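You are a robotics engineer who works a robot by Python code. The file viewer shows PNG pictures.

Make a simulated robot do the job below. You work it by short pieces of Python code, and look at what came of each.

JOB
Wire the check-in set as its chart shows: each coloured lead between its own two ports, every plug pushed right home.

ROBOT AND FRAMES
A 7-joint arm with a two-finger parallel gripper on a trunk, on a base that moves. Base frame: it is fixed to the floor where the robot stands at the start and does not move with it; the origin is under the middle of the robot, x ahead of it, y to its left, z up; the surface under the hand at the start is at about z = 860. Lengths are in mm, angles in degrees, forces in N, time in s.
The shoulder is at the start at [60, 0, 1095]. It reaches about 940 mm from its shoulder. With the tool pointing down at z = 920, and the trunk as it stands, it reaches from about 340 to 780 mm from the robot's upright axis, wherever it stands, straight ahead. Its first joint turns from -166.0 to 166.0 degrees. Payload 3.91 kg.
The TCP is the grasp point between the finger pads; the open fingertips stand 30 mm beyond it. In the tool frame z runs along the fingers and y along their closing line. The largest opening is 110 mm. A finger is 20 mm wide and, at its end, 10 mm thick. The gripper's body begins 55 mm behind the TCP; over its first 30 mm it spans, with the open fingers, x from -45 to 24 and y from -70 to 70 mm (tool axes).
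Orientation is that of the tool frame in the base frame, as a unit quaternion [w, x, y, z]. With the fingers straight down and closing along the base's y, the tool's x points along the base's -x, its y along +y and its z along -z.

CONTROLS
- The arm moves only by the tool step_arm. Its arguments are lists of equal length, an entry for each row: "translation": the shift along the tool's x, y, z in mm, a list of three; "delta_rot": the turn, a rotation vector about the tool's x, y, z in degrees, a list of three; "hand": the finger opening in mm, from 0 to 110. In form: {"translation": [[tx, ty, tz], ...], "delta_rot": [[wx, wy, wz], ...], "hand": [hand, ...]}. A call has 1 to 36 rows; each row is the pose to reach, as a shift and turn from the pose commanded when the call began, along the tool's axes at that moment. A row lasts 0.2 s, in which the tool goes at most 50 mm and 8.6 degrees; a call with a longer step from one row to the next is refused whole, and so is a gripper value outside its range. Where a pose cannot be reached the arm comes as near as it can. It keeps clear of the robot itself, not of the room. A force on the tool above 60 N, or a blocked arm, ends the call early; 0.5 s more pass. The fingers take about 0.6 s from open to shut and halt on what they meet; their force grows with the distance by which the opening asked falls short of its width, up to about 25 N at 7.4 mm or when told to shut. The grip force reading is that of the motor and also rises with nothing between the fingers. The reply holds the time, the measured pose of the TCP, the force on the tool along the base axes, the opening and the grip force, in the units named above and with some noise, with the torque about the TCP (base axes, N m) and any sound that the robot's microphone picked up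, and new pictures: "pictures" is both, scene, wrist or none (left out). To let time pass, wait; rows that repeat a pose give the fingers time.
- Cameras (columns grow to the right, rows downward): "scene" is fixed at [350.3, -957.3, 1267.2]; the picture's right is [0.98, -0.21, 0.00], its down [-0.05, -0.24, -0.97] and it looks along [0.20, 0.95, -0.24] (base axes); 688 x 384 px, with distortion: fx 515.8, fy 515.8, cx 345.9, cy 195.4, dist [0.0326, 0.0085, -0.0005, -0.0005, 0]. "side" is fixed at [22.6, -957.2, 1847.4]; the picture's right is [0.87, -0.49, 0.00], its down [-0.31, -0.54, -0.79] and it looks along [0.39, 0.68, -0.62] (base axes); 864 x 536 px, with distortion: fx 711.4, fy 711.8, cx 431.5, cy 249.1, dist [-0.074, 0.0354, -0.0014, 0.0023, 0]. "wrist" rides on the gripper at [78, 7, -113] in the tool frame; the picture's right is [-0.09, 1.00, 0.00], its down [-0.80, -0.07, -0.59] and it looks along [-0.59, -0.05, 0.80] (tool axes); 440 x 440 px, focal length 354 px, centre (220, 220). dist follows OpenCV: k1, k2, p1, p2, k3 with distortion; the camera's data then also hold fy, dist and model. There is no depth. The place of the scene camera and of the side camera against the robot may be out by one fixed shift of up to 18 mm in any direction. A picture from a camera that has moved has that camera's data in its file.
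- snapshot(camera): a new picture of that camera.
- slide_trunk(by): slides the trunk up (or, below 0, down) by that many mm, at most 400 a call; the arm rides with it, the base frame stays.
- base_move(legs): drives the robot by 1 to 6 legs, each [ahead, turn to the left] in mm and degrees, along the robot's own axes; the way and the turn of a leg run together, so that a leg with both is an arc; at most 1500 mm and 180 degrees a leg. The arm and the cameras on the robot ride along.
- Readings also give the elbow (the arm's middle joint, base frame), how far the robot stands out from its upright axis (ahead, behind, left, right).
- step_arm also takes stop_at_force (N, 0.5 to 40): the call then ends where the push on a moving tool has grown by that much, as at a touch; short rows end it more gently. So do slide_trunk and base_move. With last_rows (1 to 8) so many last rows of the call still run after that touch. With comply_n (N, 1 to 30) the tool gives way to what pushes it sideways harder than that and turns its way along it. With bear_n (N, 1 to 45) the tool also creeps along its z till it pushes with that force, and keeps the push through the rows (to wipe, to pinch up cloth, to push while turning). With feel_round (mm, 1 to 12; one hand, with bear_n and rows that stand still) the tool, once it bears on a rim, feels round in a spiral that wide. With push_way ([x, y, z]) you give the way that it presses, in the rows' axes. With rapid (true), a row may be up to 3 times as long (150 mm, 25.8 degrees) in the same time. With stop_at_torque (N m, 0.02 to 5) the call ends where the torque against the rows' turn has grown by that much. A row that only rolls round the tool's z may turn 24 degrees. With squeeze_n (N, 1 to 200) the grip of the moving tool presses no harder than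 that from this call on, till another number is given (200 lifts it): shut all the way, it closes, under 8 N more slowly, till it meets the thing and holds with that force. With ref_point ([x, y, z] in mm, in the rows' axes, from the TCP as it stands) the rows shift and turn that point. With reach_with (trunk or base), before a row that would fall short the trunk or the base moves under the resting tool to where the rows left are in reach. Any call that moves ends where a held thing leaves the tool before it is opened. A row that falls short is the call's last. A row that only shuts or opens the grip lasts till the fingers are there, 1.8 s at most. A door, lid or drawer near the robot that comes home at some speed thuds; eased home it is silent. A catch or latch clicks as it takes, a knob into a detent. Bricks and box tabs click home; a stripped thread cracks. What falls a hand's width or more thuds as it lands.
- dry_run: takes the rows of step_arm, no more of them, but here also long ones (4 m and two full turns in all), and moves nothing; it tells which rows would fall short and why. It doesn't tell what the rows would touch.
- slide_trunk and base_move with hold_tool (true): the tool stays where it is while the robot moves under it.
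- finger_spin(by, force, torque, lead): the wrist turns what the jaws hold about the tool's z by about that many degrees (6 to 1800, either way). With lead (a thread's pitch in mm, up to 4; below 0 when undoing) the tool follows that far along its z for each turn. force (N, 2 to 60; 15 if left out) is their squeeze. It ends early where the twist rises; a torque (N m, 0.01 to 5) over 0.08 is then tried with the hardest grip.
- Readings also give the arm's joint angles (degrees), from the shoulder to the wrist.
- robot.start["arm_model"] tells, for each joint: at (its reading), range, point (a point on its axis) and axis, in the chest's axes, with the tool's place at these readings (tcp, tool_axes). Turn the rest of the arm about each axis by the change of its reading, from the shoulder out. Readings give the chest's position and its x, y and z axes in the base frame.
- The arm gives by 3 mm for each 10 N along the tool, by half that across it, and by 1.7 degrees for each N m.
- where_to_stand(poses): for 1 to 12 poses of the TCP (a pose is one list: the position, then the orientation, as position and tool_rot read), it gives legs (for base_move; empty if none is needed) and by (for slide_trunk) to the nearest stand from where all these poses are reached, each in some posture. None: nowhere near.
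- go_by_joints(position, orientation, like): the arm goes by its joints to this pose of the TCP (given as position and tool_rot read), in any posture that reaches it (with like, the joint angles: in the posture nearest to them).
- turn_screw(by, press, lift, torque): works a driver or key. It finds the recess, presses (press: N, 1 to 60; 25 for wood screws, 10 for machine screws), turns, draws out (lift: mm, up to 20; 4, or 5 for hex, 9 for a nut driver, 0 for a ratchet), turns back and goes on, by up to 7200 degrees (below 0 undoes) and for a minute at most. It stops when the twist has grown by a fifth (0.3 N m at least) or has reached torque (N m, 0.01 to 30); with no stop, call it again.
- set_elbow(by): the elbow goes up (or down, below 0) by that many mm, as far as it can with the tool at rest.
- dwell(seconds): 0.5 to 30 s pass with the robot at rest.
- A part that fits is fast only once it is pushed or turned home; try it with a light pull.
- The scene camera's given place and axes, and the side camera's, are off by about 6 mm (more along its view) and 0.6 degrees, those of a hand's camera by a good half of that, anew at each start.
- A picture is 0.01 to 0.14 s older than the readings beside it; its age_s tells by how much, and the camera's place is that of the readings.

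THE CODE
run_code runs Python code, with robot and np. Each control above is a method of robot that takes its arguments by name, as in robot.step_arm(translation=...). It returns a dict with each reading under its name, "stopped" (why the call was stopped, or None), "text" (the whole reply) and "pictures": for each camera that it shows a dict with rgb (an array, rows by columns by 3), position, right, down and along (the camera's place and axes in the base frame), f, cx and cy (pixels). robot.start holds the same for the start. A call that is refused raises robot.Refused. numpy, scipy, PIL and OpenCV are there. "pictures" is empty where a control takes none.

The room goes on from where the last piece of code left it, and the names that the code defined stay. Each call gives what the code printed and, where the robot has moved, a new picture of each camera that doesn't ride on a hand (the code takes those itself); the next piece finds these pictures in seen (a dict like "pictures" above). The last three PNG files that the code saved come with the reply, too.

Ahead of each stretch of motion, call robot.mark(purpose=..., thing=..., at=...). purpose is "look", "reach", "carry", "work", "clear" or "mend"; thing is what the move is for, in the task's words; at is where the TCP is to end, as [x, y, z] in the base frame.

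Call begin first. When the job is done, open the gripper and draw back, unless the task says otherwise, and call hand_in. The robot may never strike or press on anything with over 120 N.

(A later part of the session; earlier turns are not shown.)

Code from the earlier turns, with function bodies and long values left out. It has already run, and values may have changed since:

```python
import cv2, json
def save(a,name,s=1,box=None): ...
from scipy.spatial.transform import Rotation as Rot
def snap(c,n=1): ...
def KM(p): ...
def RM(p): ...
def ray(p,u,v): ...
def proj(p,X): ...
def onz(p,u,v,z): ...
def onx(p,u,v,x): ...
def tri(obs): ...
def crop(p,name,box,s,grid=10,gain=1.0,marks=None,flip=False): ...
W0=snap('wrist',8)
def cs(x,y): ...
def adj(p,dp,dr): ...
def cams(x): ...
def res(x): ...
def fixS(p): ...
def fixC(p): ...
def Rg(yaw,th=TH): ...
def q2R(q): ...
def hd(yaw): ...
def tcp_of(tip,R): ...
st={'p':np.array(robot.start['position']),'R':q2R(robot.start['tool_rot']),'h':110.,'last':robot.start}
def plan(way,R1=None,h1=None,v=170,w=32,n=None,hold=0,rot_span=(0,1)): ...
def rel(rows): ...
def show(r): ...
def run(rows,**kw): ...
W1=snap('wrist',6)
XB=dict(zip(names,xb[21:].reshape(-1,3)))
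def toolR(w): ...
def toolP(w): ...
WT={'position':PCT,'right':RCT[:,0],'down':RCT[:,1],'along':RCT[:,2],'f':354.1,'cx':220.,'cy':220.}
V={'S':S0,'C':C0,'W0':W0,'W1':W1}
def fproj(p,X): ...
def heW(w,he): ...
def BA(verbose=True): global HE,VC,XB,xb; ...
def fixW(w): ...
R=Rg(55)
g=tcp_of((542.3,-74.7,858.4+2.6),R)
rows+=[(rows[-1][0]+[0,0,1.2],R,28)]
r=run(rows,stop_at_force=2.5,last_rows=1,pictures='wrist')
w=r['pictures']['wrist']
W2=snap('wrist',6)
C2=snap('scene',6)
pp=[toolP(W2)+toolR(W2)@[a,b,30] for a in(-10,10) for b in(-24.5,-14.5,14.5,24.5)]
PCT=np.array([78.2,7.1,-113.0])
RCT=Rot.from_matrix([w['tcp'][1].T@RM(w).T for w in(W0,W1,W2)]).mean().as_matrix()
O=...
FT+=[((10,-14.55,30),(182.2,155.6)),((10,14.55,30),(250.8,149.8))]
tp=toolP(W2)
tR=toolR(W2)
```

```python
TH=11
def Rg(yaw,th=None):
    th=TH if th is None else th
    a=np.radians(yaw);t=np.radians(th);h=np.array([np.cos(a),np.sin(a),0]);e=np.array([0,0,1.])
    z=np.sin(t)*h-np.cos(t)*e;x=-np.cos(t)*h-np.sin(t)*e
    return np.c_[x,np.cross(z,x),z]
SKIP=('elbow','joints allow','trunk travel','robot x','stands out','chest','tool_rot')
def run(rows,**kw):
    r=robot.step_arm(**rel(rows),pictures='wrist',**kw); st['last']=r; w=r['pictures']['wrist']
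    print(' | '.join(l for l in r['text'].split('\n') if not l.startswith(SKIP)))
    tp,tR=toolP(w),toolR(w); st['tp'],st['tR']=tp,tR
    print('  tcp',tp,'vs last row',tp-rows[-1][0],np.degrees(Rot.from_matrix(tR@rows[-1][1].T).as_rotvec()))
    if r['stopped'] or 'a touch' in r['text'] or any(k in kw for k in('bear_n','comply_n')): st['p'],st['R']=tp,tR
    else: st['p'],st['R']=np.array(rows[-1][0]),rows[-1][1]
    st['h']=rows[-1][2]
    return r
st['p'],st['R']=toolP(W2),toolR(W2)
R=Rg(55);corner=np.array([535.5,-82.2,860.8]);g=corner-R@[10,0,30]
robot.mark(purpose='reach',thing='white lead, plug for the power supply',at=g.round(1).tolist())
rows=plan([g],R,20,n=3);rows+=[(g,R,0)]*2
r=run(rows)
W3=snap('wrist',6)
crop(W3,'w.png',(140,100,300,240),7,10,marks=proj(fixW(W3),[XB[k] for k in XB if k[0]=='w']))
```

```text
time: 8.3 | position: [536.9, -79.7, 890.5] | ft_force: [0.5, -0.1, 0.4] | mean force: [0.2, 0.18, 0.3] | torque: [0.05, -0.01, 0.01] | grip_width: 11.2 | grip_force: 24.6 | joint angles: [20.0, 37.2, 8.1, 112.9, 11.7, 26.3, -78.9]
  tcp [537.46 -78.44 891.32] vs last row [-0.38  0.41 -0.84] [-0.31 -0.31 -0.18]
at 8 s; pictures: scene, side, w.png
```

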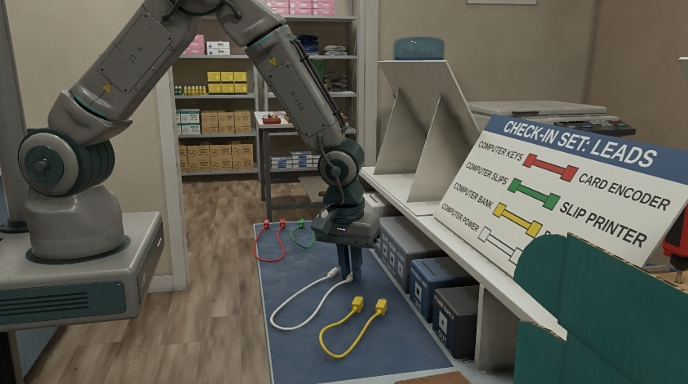

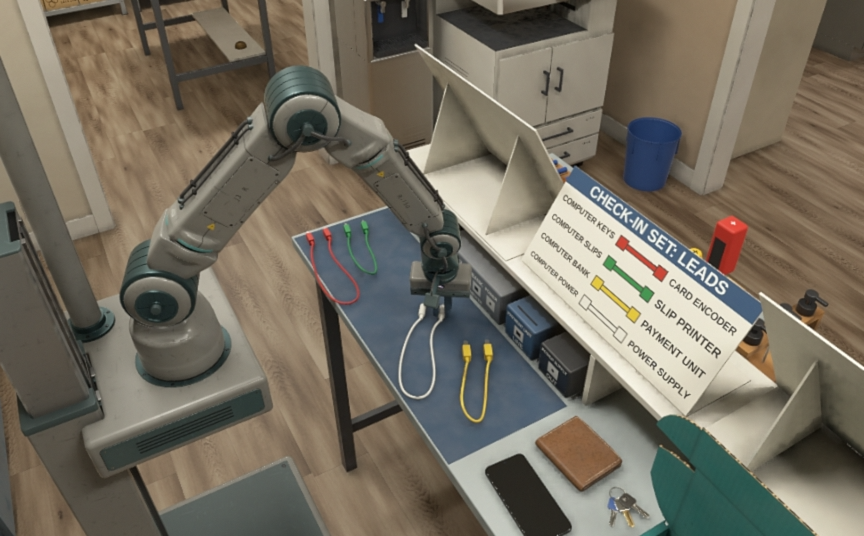

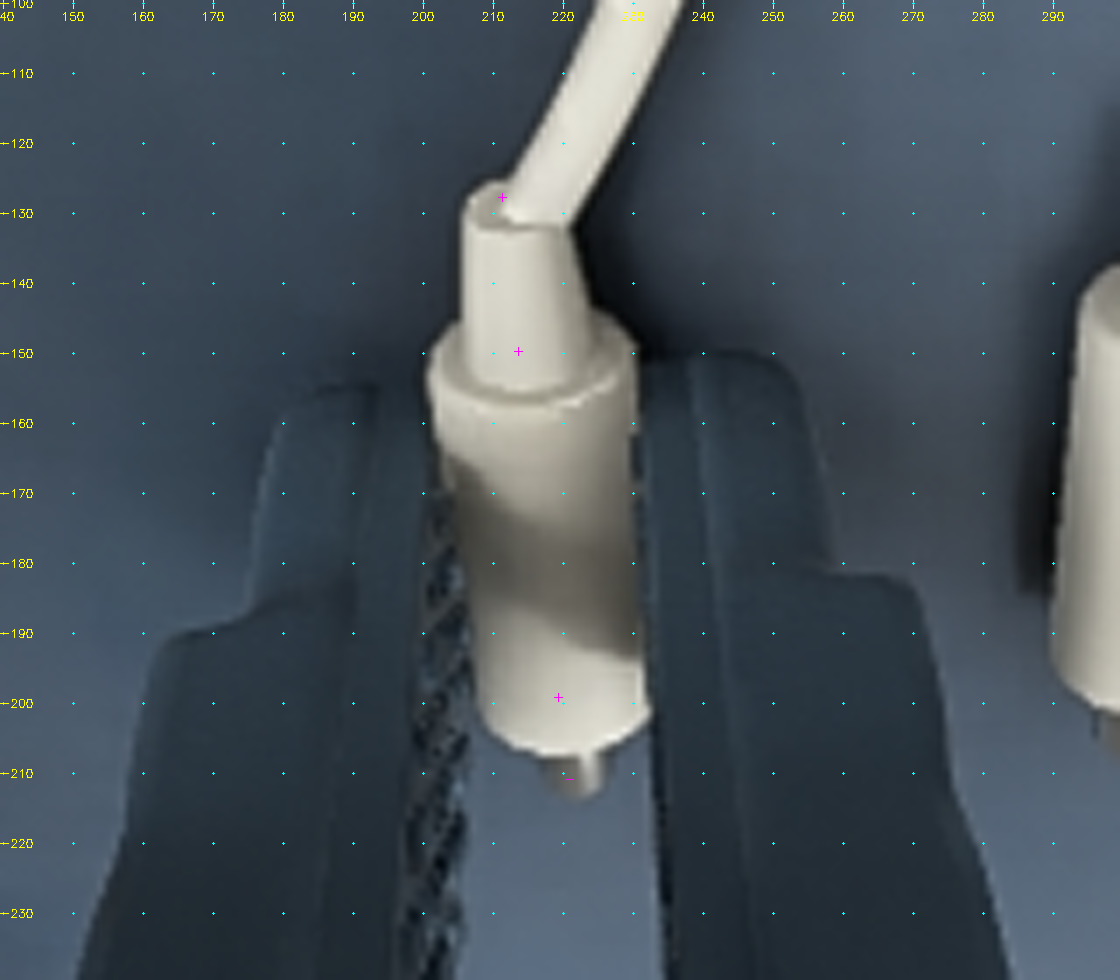

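```python
tp,tR=st['tp'],st['tR']
nose=tR.T@(np.array([*XB['w2t'][:2],865.0])-tp);nose[1]=0;print('nose in tool',nose, 'axis',tR.T@hd(55))
R=Rg(0);port=np.array([618.2,-328.3,893.5])
g=port-[14,0,0]-R@nose
robot.mark(purpose='carry',thing='white lead, plug to POWER SUPPLY OUT',at=g.round(1).tolist())
r=run(plan([tp+[-4,-10,35],[528,-180,955],[548,-300,940],g],R,0,v=130,rot_span=(.08,.85),hold=2))
W4=snap('wrist',6)
crop(W4,'w.png',(140,100,300,280),6,10,marks=proj(fixW(W4),[port,st['tp']+st['tR']@nose]))
crop(W4,'w2.png',(0,0,440,300),3,20,marks=proj(fixW(W4),[XB['LINE'],XB['matFR']]))
```

```text
nose in tool [-22.7   0.   31.2] axis [-0.98  0.    0.19]
time: 11.9 | position: [574.8, -328.0, 920.8] | ft_force: [0.4, 0.3, -0.2] | mean force: [-0.05, -0.01, -0.26] | torque: [0.01, 0.01, -0.02] | grip_width: 11.2 | grip_force: 24.9 | joint angles: [28.9, 45.6, -8.4, 88.2, 19.8, 38.4, -48.8]
  tcp [ 573.07 -328.6   919.45] vs last row [-2.9  -0.3  -0.35] [-0.2  -0.36 -0.44]
at 12 s; pictures: scene, side, w.png, w2.png
```

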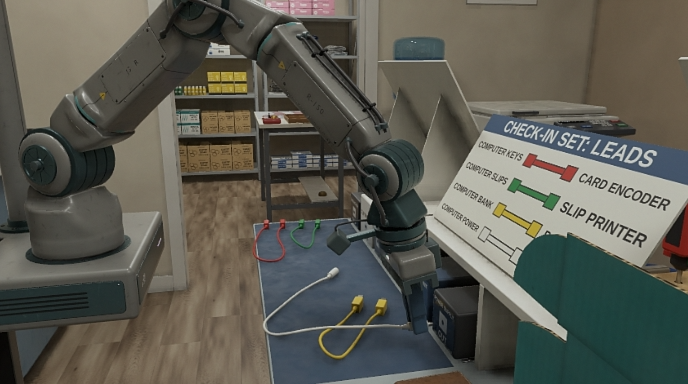

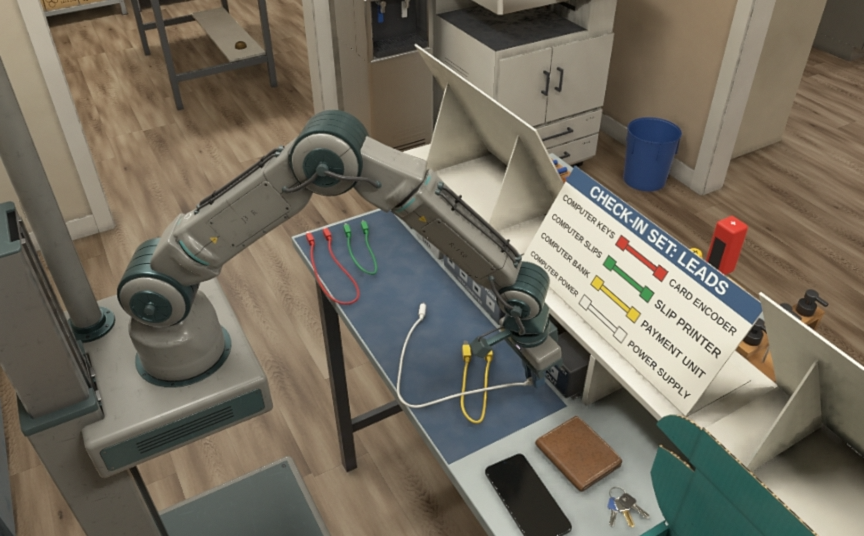

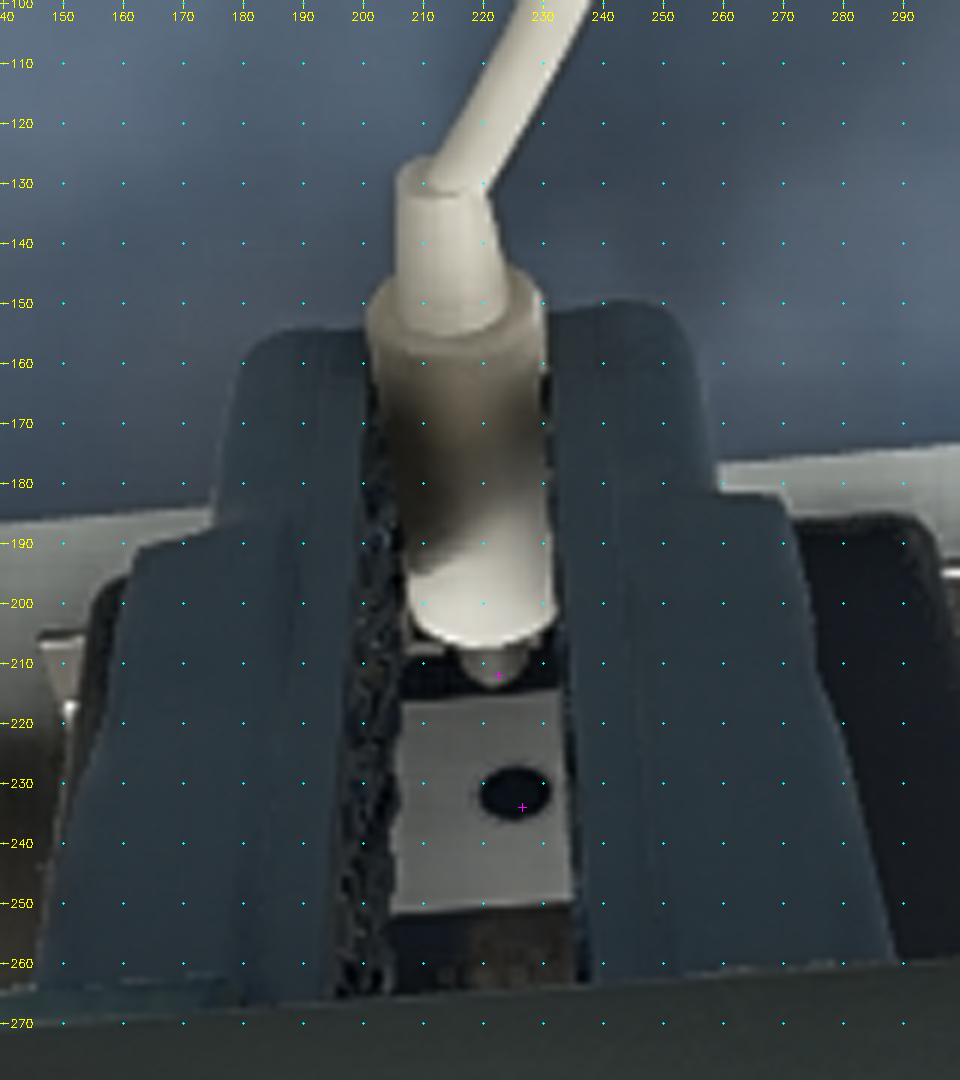

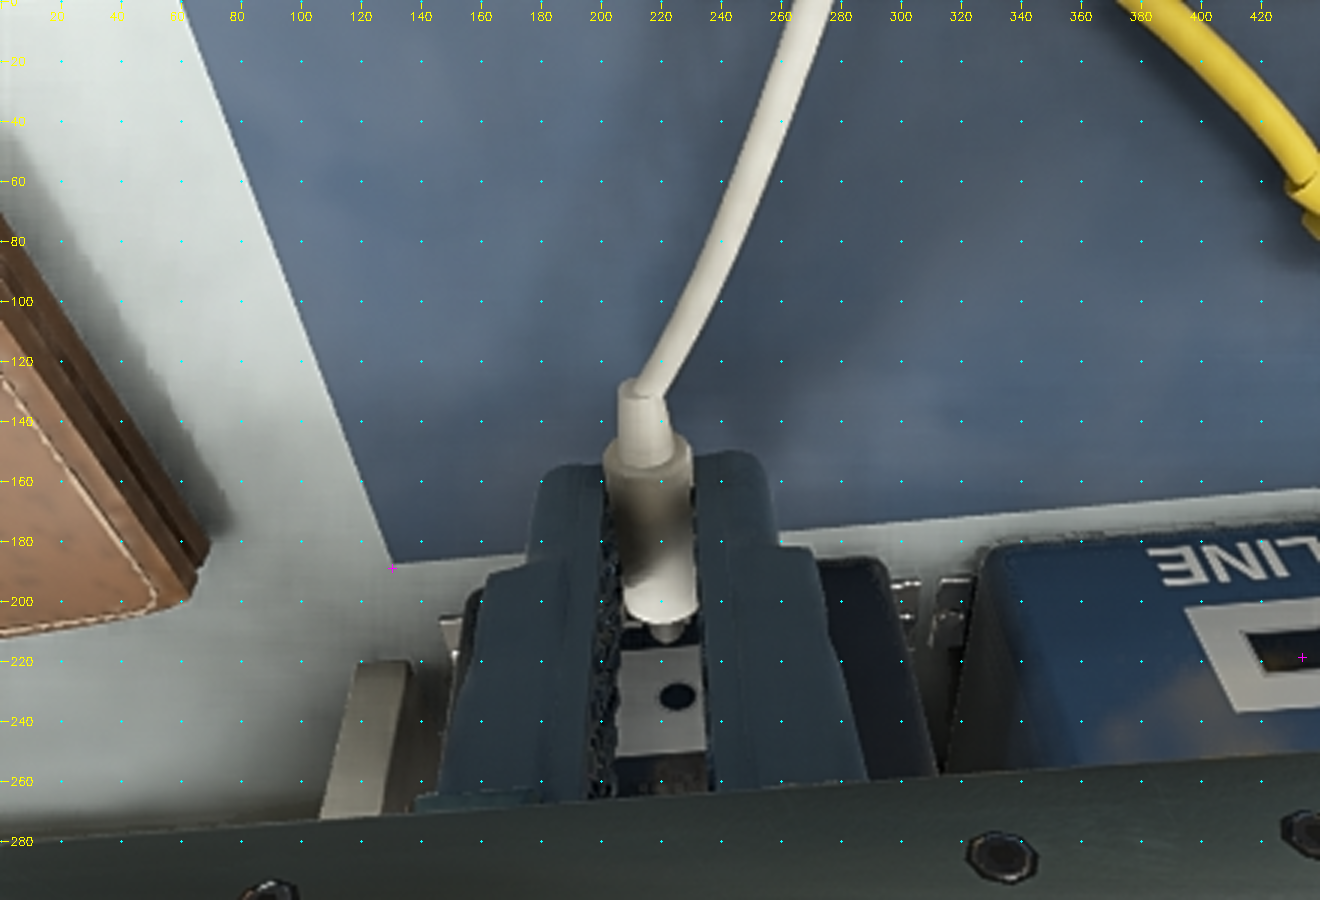

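```python
V['W4']=W4;V['W3']=W3
O+=[('OUT','W4',225.3,231.7,.3),('matFR','W4',131,187.3,.5),('LINE','W4',432,216.3,1.0),
    ('w2b','W3',213.3,128.5,1),('w2r','W3',215.5,150.7,1),('w2f','W3',220.3,199.3,1),('w2t','W3',221.7,210.6,1)]
BA(['OUT','LINE','POWER','matFR','w2b','w2r','w2f','w2t'])
C4=snap('scene',10);S4=snap('side',10)
tp,tR=st['tp'],st['tR']
mk=[tp+tR@nose,tp+tR@nose-[9.3,0,0],tp+tR@nose-[47.3,0,0],XB['OUT'],tp+tR@[10,-16,30],tp+tR@[-10,-16,30]]
crop(C4,'c.png',(392,300,462,345),16,10,gain=1.8,marks=proj(fixC(C4),mk))
crop(S4,'s.png',(510,350,570,400),16,10,gain=1.5,marks=proj(fixS(S4),mk))
print(mk)
```

```text
cost 18.5 n 118 HE [-1.11 -0.39  1.56 -0.44  0.15  0.13 -0.05] sd [0.49 0.45 0.7  0.11 0.12 0.14 0.2 ]
LINE [ 617.8  -223.01  893.18] [0.81 0.63 1.  ]
OUT [ 618.14 -328.82  891.91] [1.01 0.44 1.04]
POWER [ 617.76 -128.23  893.75] [0.8  0.56 0.9 ]
matFR [ 612.29 -383.34  856.76] [1.12 0.64 1.3 ]
w2b [527.26 -93.91 863.2 ] [0.61 0.67 1.3 ]
w2f [549.29 -63.16 864.95] [0.64 0.75 1.1 ]
w2r [532.85 -86.05 864.65] [0.61 0.68 1.22]
w2t [554.51 -55.77 863.84] [0.68 0.8  1.12]
[array([ 601.47, -328.91,  893.33]), array([ 592.17, -328.91,  893.33]), array([ 554.17, -328.91,  893.33]), array([ 618.14, -328.82,  891.91]), array([ 569.05, -344.68,  888.12]), array([ 588.66, -344.82,  892.06])]
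at 12 s; pictures: c.png, s.png
```

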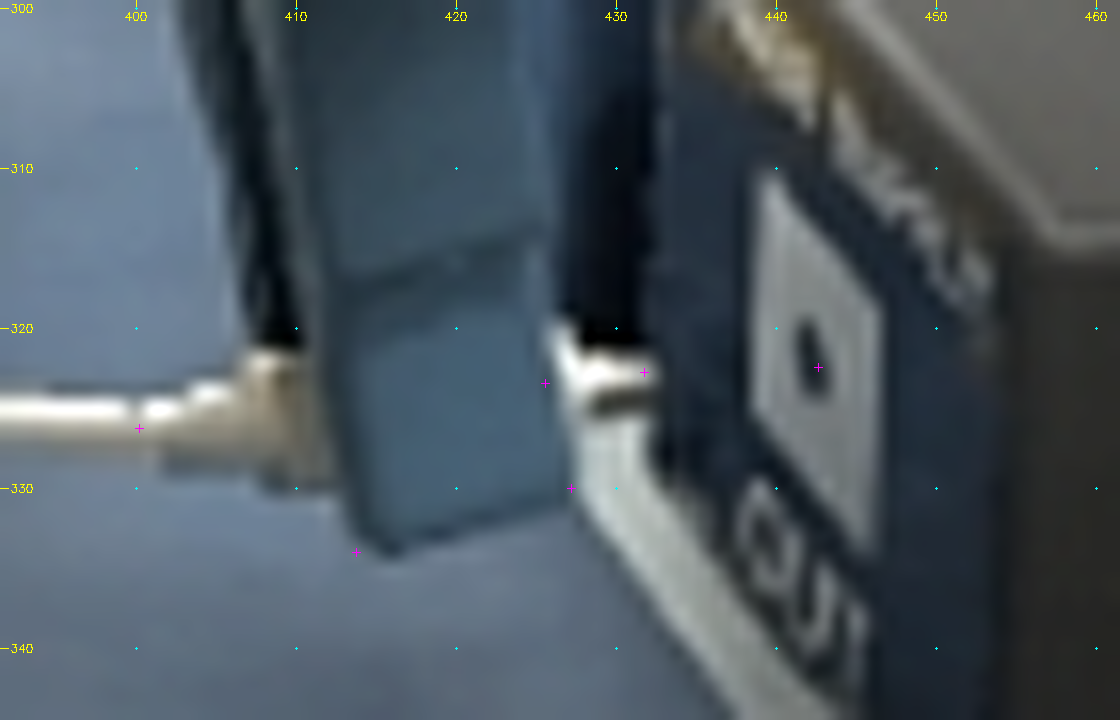

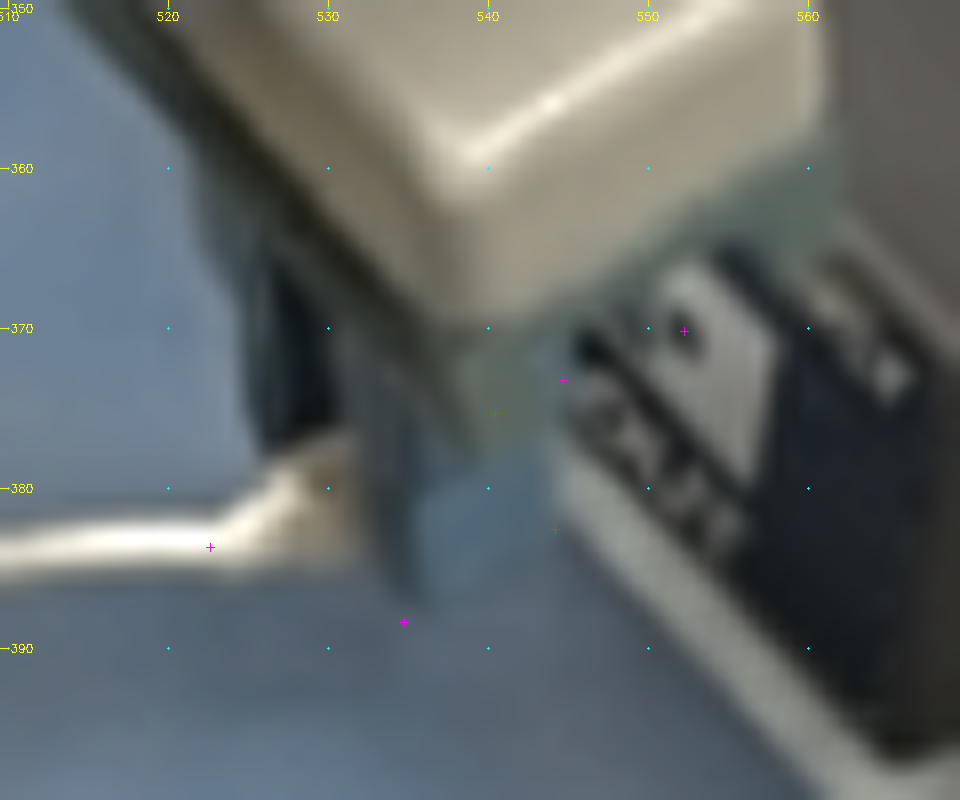

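```python
Wf,Cf=fixW(W4),fixC(C4)
n,e1=tri([(Wf,221.7,210.5),(Cf,432.6,323.2)]);h,e2=tri([(Wf,225.3,231.7),(Cf,442.3,321.9)])
n2=onz(Wf,221.7,210.5,n[2]);h2=onz(Wf,225.3,231.7,h[2])
print(n,e1,h,e2,n2,h2,h2-n2)
d=h2-n2
assert abs(d[1])<2 and abs(d[2])<2
p0=st['p'].copy();R=st['R'];d[2]=(d[2]-1.0)/2 if False else d[2]-0.3
at=p0+d
robot.mark(purpose='work',thing='white lead, plug into POWER SUPPLY OUT',at=(at+[9,0,0]).round(1).tolist())
rows=plan([at-[4,0,0]],R,0,n=3)+[(at+[x,0,0],R,0) for x in np.arange(-2.5,13,1.3)]
r=run(rows,stop_at_force=8)
print('moved',st['tp']-tp,'expected to face',d)
W5=snap('wrist',6);C5=snap('scene',8)
crop(W5,'w.png',(160,110,280,260),6,10)
crop(C5,'c.png',(392,300,462,345),14,10,gain=1.8)
```

```text
[ 602.26 -329.29  892.27] [0.6, 0.6] [ 617.48 -328.87  892.71] [0.2, 0.2] [ 601.35 -329.34  892.27] [ 617.12 -328.9   892.71] [15.77  0.44  0.44]
time: 15.0 | position: [595.1, -328.1, 920.4] | ft_force: [-0.8, -0.8, 2.3] | torque: [-0.01, -0.03, -0.03] | grip_width: 11.2 | grip_force: 25.1 | joint angles: [27.7, 47.8, -9.0, 83.9, 19.3, 40.7, -46.5] | stopped in row 13: the force on the tool changed by as much as was asked; the commanded pose now lies on the row's line, as far along as the tool got
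  tcp [ 593.27 -327.57  920.36] vs last row [-10.26   0.29   0.43] [-0.27 -0.25 -0.48]
moved [20.21  1.03  0.91] expected to face [15.77  0.44  0.14]
at 15 s; pictures: scene, side, w.png, c.png
```

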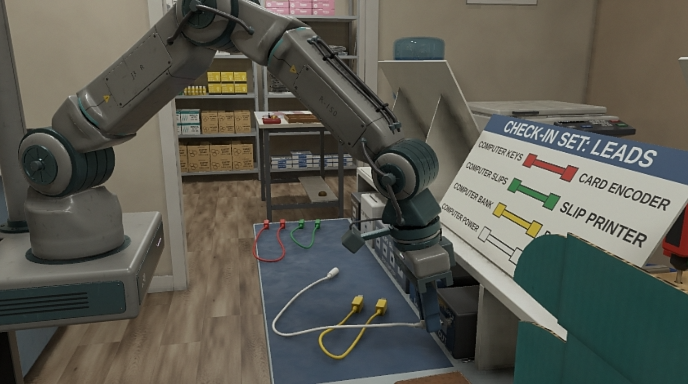

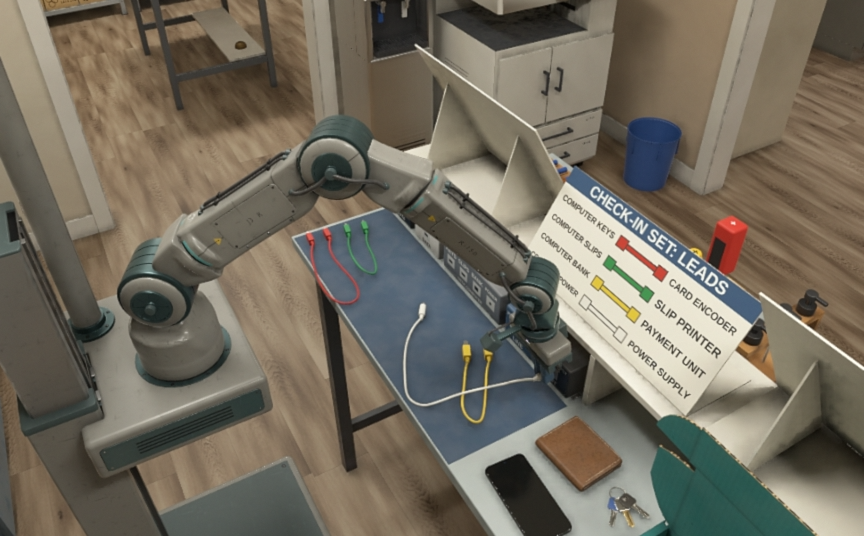

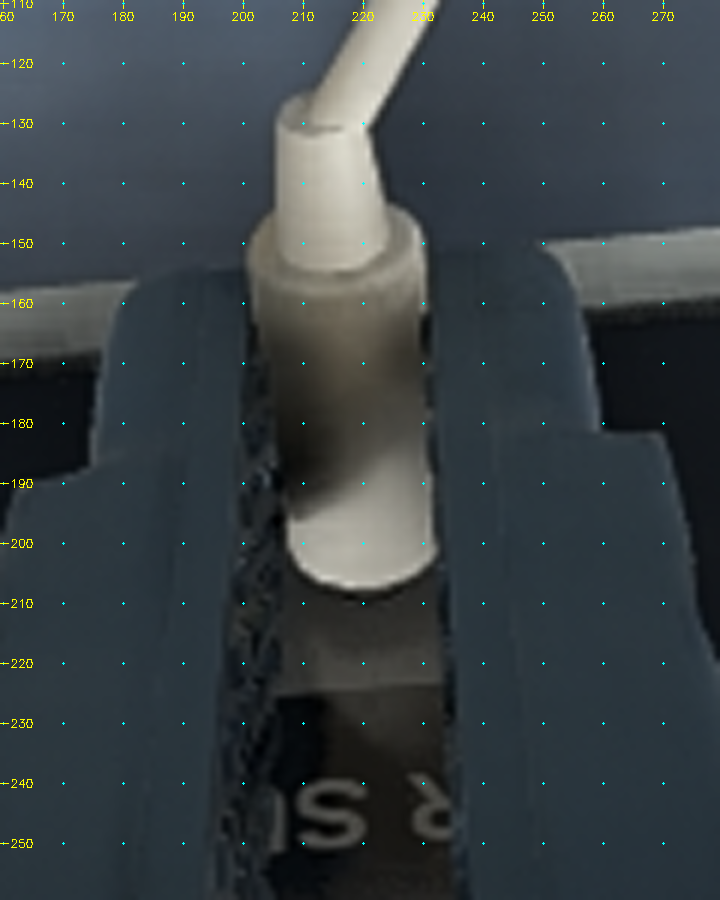

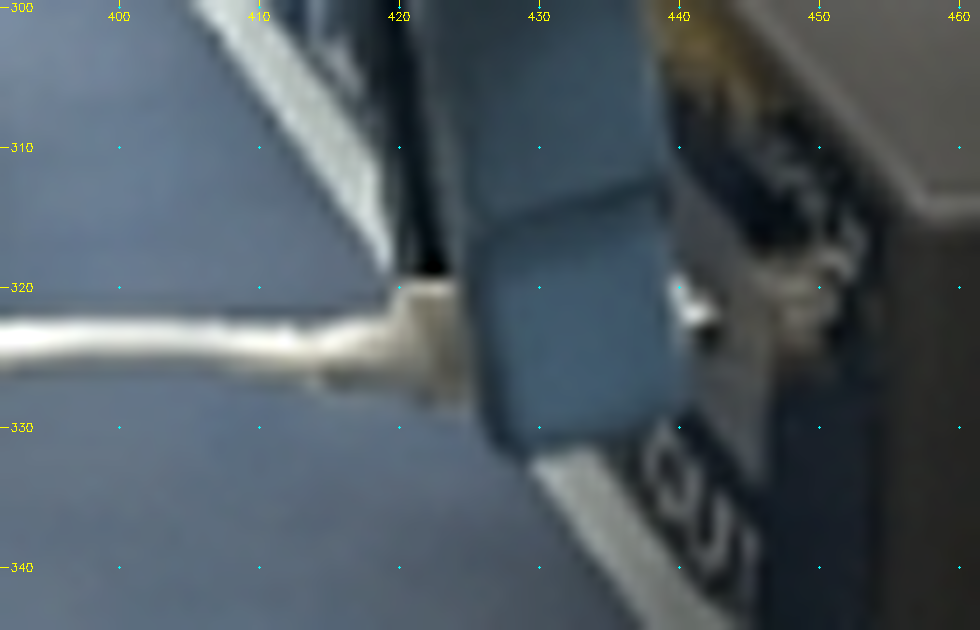

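```python
tp=st['tp'].copy();p0=st['p'].copy();R=st['R']
robot.mark(purpose='work',thing='white lead, plug into POWER SUPPLY OUT',at=(p0+[5,0,0]).round(1).tolist())
rows=[(p0+[x,-.1,.5],R,0) for x in np.arange(1,10.1,1)]
r=run(rows,stop_at_force=18)
print('moved',st['tp']-tp)
W5=snap('wrist',6);C5=snap('scene',8)
crop(W5,'w.png',(160,110,280,260),6,10)
crop(C5,'c.png',(392,300,462,345),14,10,gain=1.8)
```

```text
time: 17.2 | position: [599.9, -329.4, 920.9] | ft_force: [-12.4, 0.6, 2.7] | torque: [0.04, 0.29, 0.05] | grip_width: 11.2 | grip_force: 24.1 | joint angles: [27.2, 48.8, -9.3, 81.7, 18.7, 42.4, -45.9] | heard: snap
  tcp [ 598.74 -327.73  921.01] vs last row [-4.54 -0.06  0.15] [0.18 0.78 0.49]
moved [ 5.46 -0.16  0.65]
at 17 s; pictures: scene, side, w.png, c.png
```

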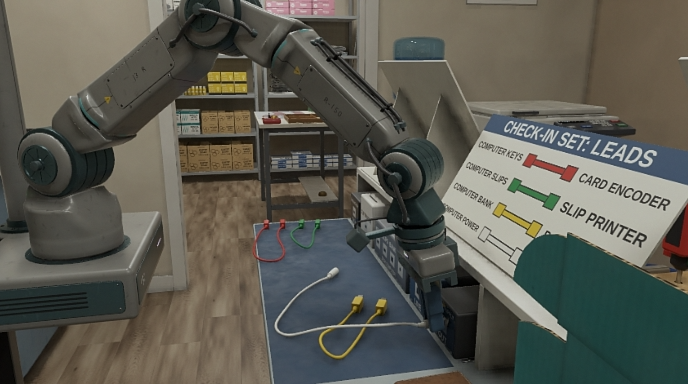

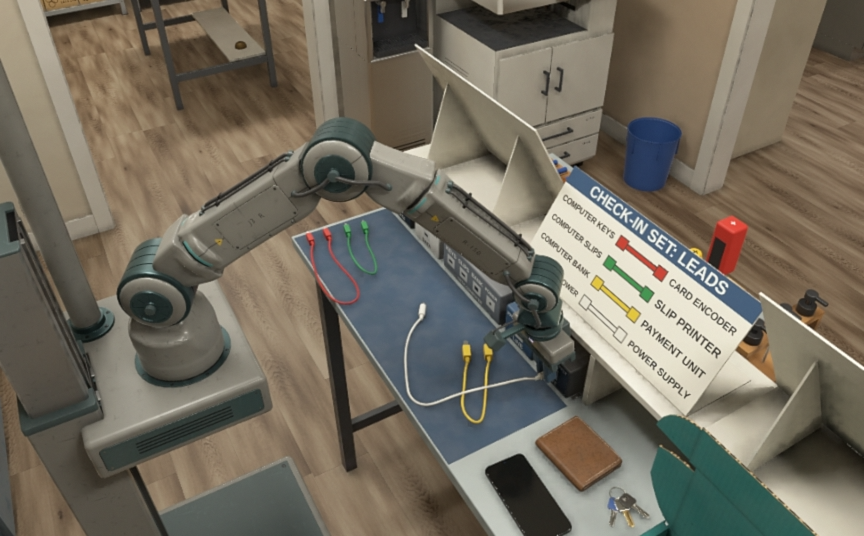

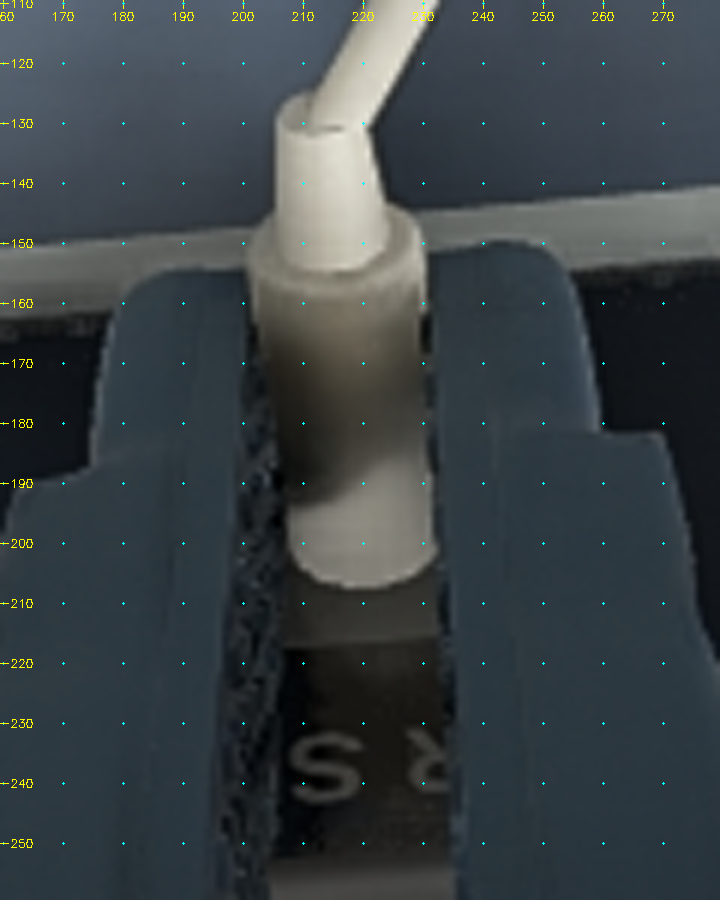

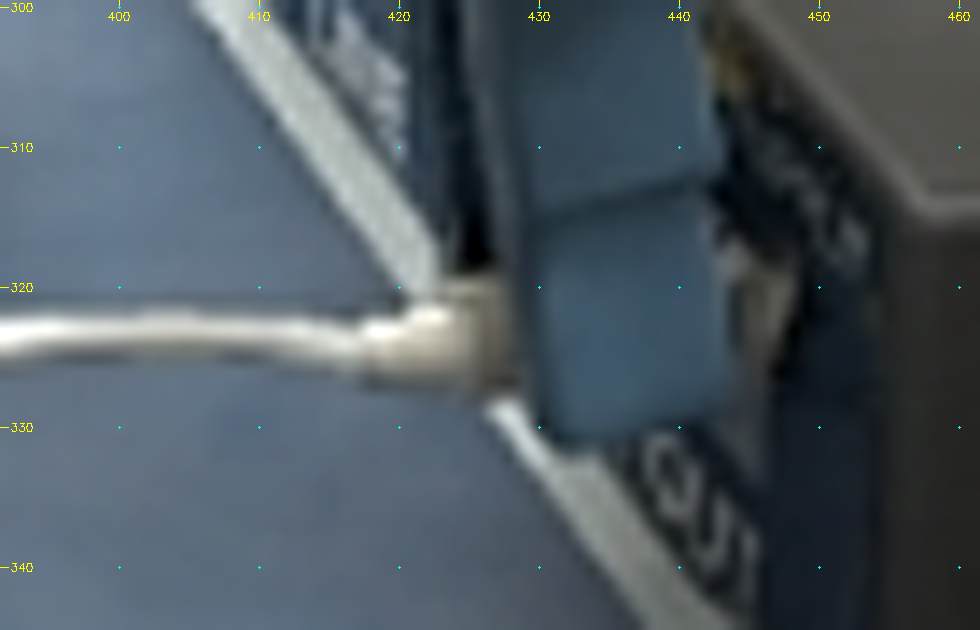

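```python
tp=st['tp'].copy();p0=st['p'].copy();R=st['R']
robot.mark(purpose='work',thing='white lead, light pull on the plug in OUT',at=tp.round(1).tolist())
rows=[(p0+[-x,0,.3],R,0) for x in (3,5.6,5.6,5.6)]
r=run(rows)
print('moved',st['tp']-tp)
W5=snap('wrist',6)
crop(W5,'w.png',(160,110,280,260),6,10)
```

```text
time: 18.1 | position: [599.7, -329.2, 920.7] | ft_force: [0.0, -1.9, -0.6] | mean force: [-1.2, -2.7, -1.02] | torque: [-0.06, 0.11, -0.05] | grip_width: 11.2 | grip_force: 25.0 | joint angles: [27.4, 48.3, -9.1, 82.7, 18.9, 41.4, -46.2]
  tcp [ 598.22 -328.57  921.35] vs last row [ 0.54 -0.9   0.19] [-0.14  0.25  0.43]
moved [-0.52 -0.84  0.34]
at 18 s; pictures: scene, side, w.png
```

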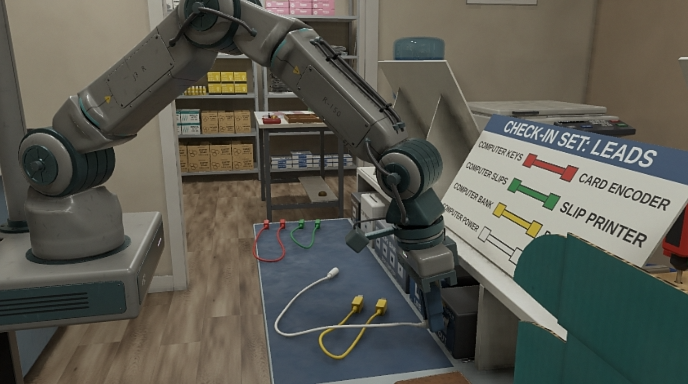

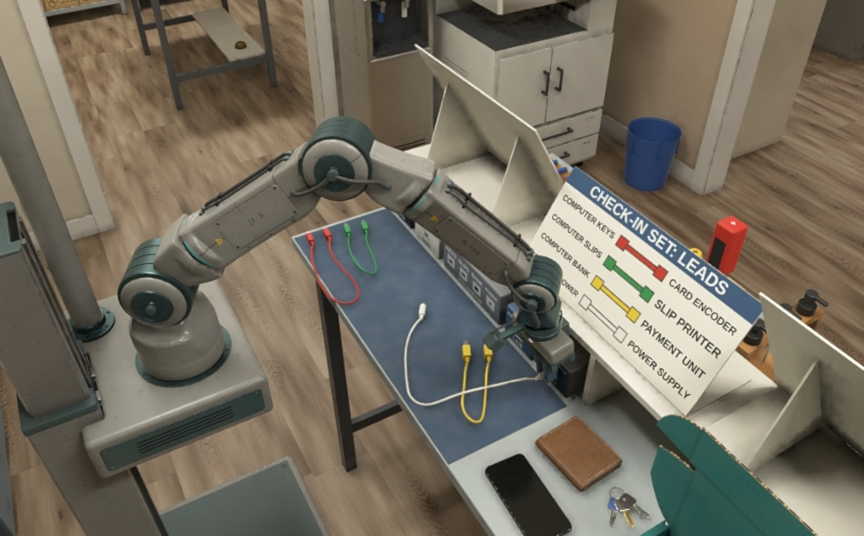

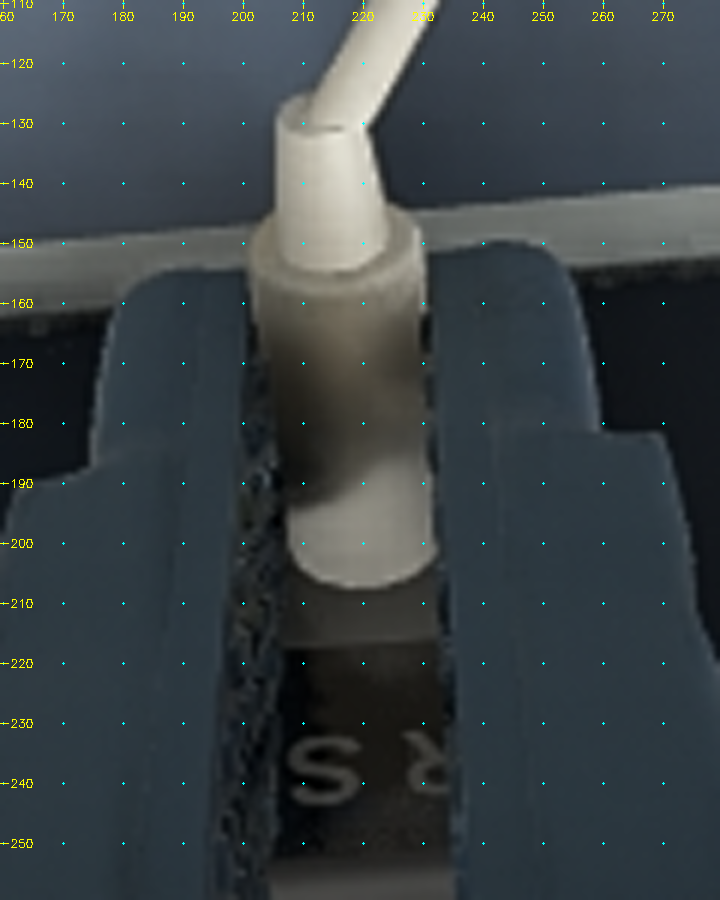

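```python
def imshift(a,b,box):
    g=lambda p:cv2.cvtColor(p['rgb'],cv2.COLOR_RGB2GRAY).astype(np.float32)[box[1]:box[3],box[0]:box[2]]
    try:
        _,M=cv2.findTransformECC(g(a),g(b),np.eye(2,3,dtype=np.float32),cv2.MOTION_TRANSLATION);return M[:,2]
    except Exception as e: return np.array([99,99.])
p0=st['p'].copy();R=st['R']
r=run([(p0+[-1.5,-.4,0],R,0)]*3)
W6=snap('wrist',6);sh=imshift(W5,W6,(207,211,233,260));print('panel shift px',sh)
crop(W6,'w0.png',(160,110,280,260),4,10)
if abs(sh[1])<1 and r['ft_force'][0]>1:
    Rn=Rg(55);c=(XB['w1r']+XB['w1f'])/2;g=tcp_of((c[0],c[1],862.5),Rn)+0.5*hd(55)
    up=p0-32*R[:,2]
    robot.mark(purpose='clear',thing='white lead, plug in OUT',at=up.round(1).tolist())
    r=run([(p0+[0,-.4,0],R,22),(p0+[0,-.4,0],R,28),(p0-4*R[:,2],R,28),(p0-16*R[:,2],R,28),(up,R,28)])
    W7=snap('wrist',4);crop(W7,'w1.png',(100,60,340,280),4,10)
    robot.mark(purpose='reach',thing='white lead, plug for the computer',at=g.round(1).tolist())
    pre=g-35*Rn[:,2]
    r=run(plan([up+[-25,25,15],pre+[5,-45,25],pre],Rn,28,v=200,w=40,rot_span=(.05,.9)))
    W8=snap('wrist',6);crop(W8,'w.png',(0,0,440,300),3,20,marks=proj(fixW(W8),[XB[k] for k in XB if k[:2]=='w1' or k in('POWER','BANK')]))
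```

```text
time: 18.8 | position: [599.6, -329.3, 920.7] | ft_force: [2.0, -1.7, -2.0] | mean force: [2.06, -1.15, -2.42] | torque: [0.0, 0.04, -0.07] | grip_width: 11.2 | grip_force: 25.1 | joint angles: [27.6, 48.2, -8.9, 82.8, 19.0, 41.2, -46.4]
  tcp [ 598.49 -327.57  919.99] vs last row [ 2.32  0.51 -1.17] [0.05 0.21 0.48]
panel shift px [0.1  0.11]
time: 20.3 | position: [593.5, -327.4, 950.9] | ft_force: [0.7, 0.6, 0.0] | torque: [-0.01, 0.04, -0.03] | grip_width: 28.3 | grip_force: 0.1 | joint angles: [27.4, 44.9, -9.4, 83.7, 18.2, 43.7, -45.9]
  tcp [ 592.48 -327.79  952.98] vs last row [ 1.04 -0.31  0.44] [0.05 0.1  0.47]
time: 23.0 | position: [503.7, -61.8, 927.3] | ft_force: [0.2, 1.7, -0.3] | torque: [-0.04, -0.01, 0.0] | grip_width: 28.3 | grip_force: 0.2 | joint angles: [21.7, 29.6, 10.9, 119.9, 10.6, 27.1, -76.8]
  tcp [503.08 -60.95 925.37] vs last row [ 1.13  0.64 -0.93] [-0.04 -0.02  0.13]
at 23 s; pictures: scene, side, w0.png, w1.png, w.png
```

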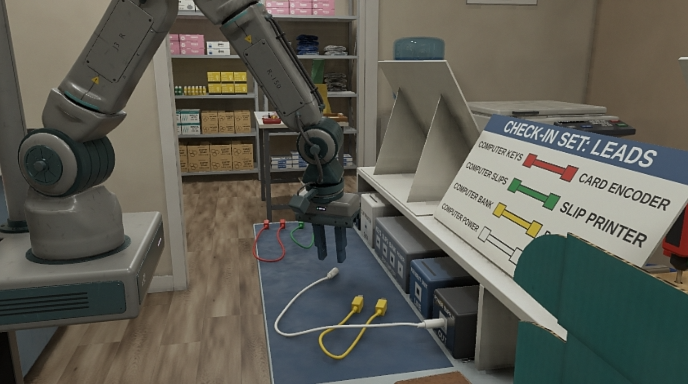

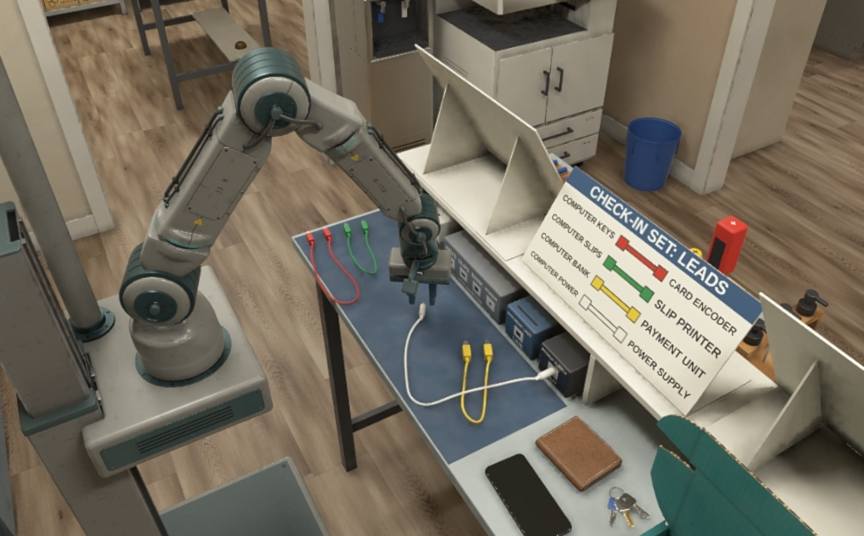

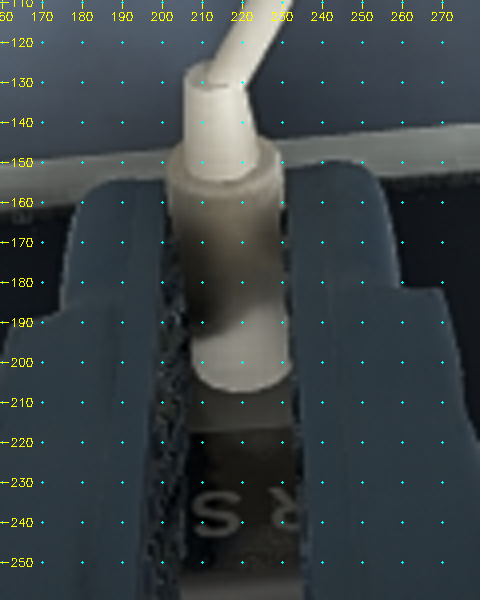

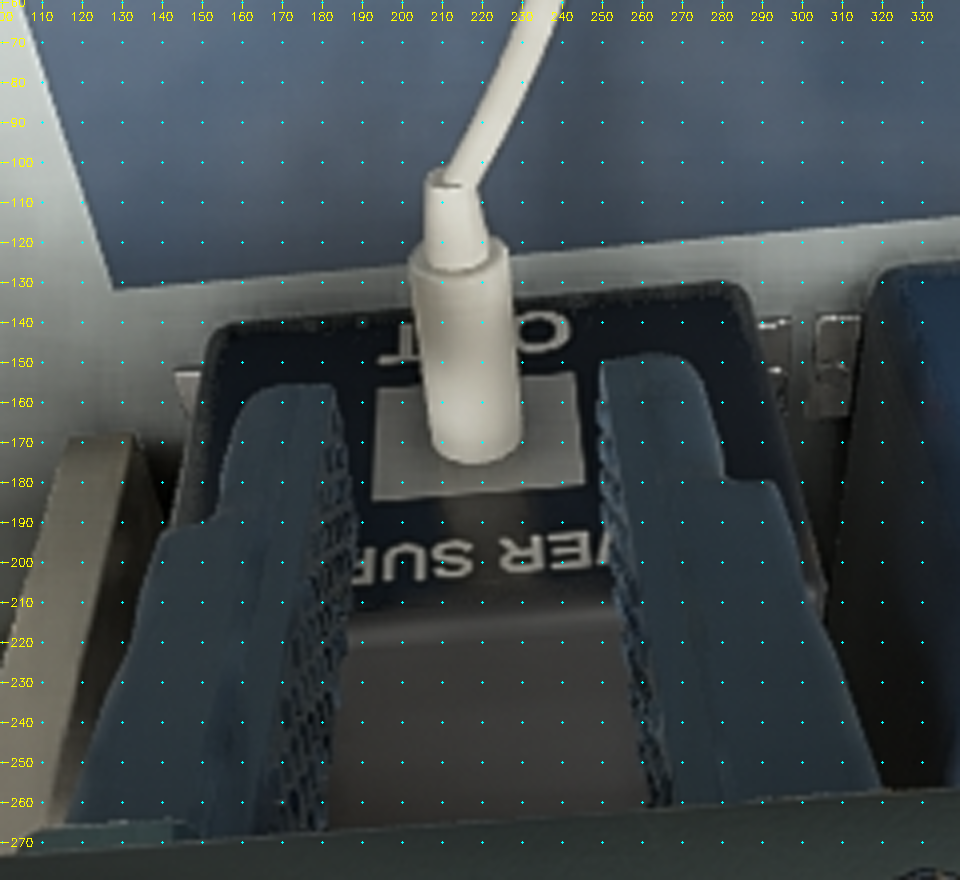

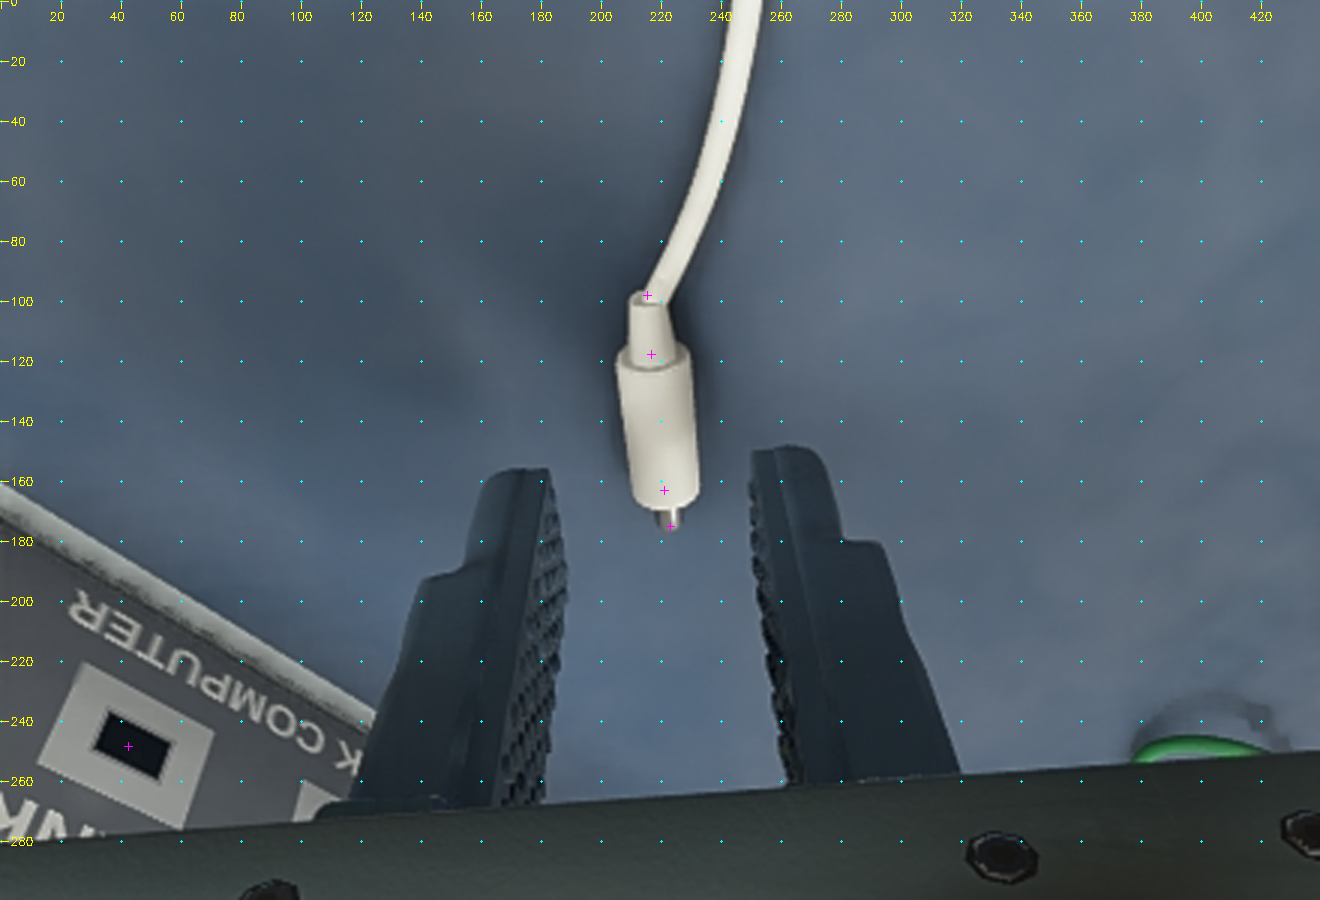

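```python
def grasp(g,R,thing,op=None):
    robot.mark(purpose='reach',thing=thing,at=np.round(g,1).tolist())
    op=st['h'] if op is None else op
    rows=plan([g],R,op,v=55);rows+=[(g,R,0)]*2
    return run(rows)
g1=g-[.7,.5,0]
r=grasp(g1,Rn,'white lead, plug for the computer')
W9=snap('wrist',6);crop(W9,'w0.png',(160,110,280,260),5,10)
assert 10<r['grip_width']<13
tp=st['p'].copy();R=Rg(0);g=np.array([598.1-9.9-11,-127.7,922.2])
robot.mark(purpose='carry',thing='white lead, plug to COMPUTER POWER',at=g.round(1).tolist())
r=run(plan([tp+[3,-12,24],[545,-118,926],g],R,0,v=110,rot_span=(.05,.9),hold=1))
W10=snap('wrist',6);C10=snap('scene',10)
mk=[XB['POWER'],st['tp']+st['tR']@nose]
crop(W10,'w.png',(170,115,270,255),8,10,marks=proj(fixW(W10),mk))
u,v=proj(fixC(C10),mk[0])[0].astype(int)
crop(C10,'c.png',(u-40,v-20,u+15,v+20),18,10,gain=1.8,marks=proj(fixC(C10),mk));print(mk)
```

```text
time: 25.0 | position: [506.3, -57.8, 891.9] | ft_force: [-1.0, 0.2, -0.1] | mean force: [-0.26, 0.05, -0.23] | torque: [0.02, -0.02, -0.01] | grip_width: 11.1 | grip_force: 25.0 | joint angles: [21.2, 34.3, 11.1, 119.6, 10.4, 22.6, -76.9]
  tcp [505.21 -57.37 892.88] vs last row [ 0.12 -0.75  0.93] [-0.05 -0.04  0.13]
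time: 28.2 | position: [578.2, -128.1, 922.2] | ft_force: [-0.3, 0.0, -0.1] | torque: [0.05, -0.01, 0.0] | grip_width: 11.1 | grip_force: 25.5 | joint angles: [6.0, 36.8, -11.8, 106.7, 21.4, 28.3, -33.5]
  tcp [ 575.86 -127.41  921.64] vs last row [-1.34  0.29 -0.56] [0.17 0.14 0.65]
[array([ 617.76, -128.23,  893.75]), array([ 604.03, -127.02,  895.28])]
at 28 s; pictures: scene, side, w0.png, w.png, c.png
```

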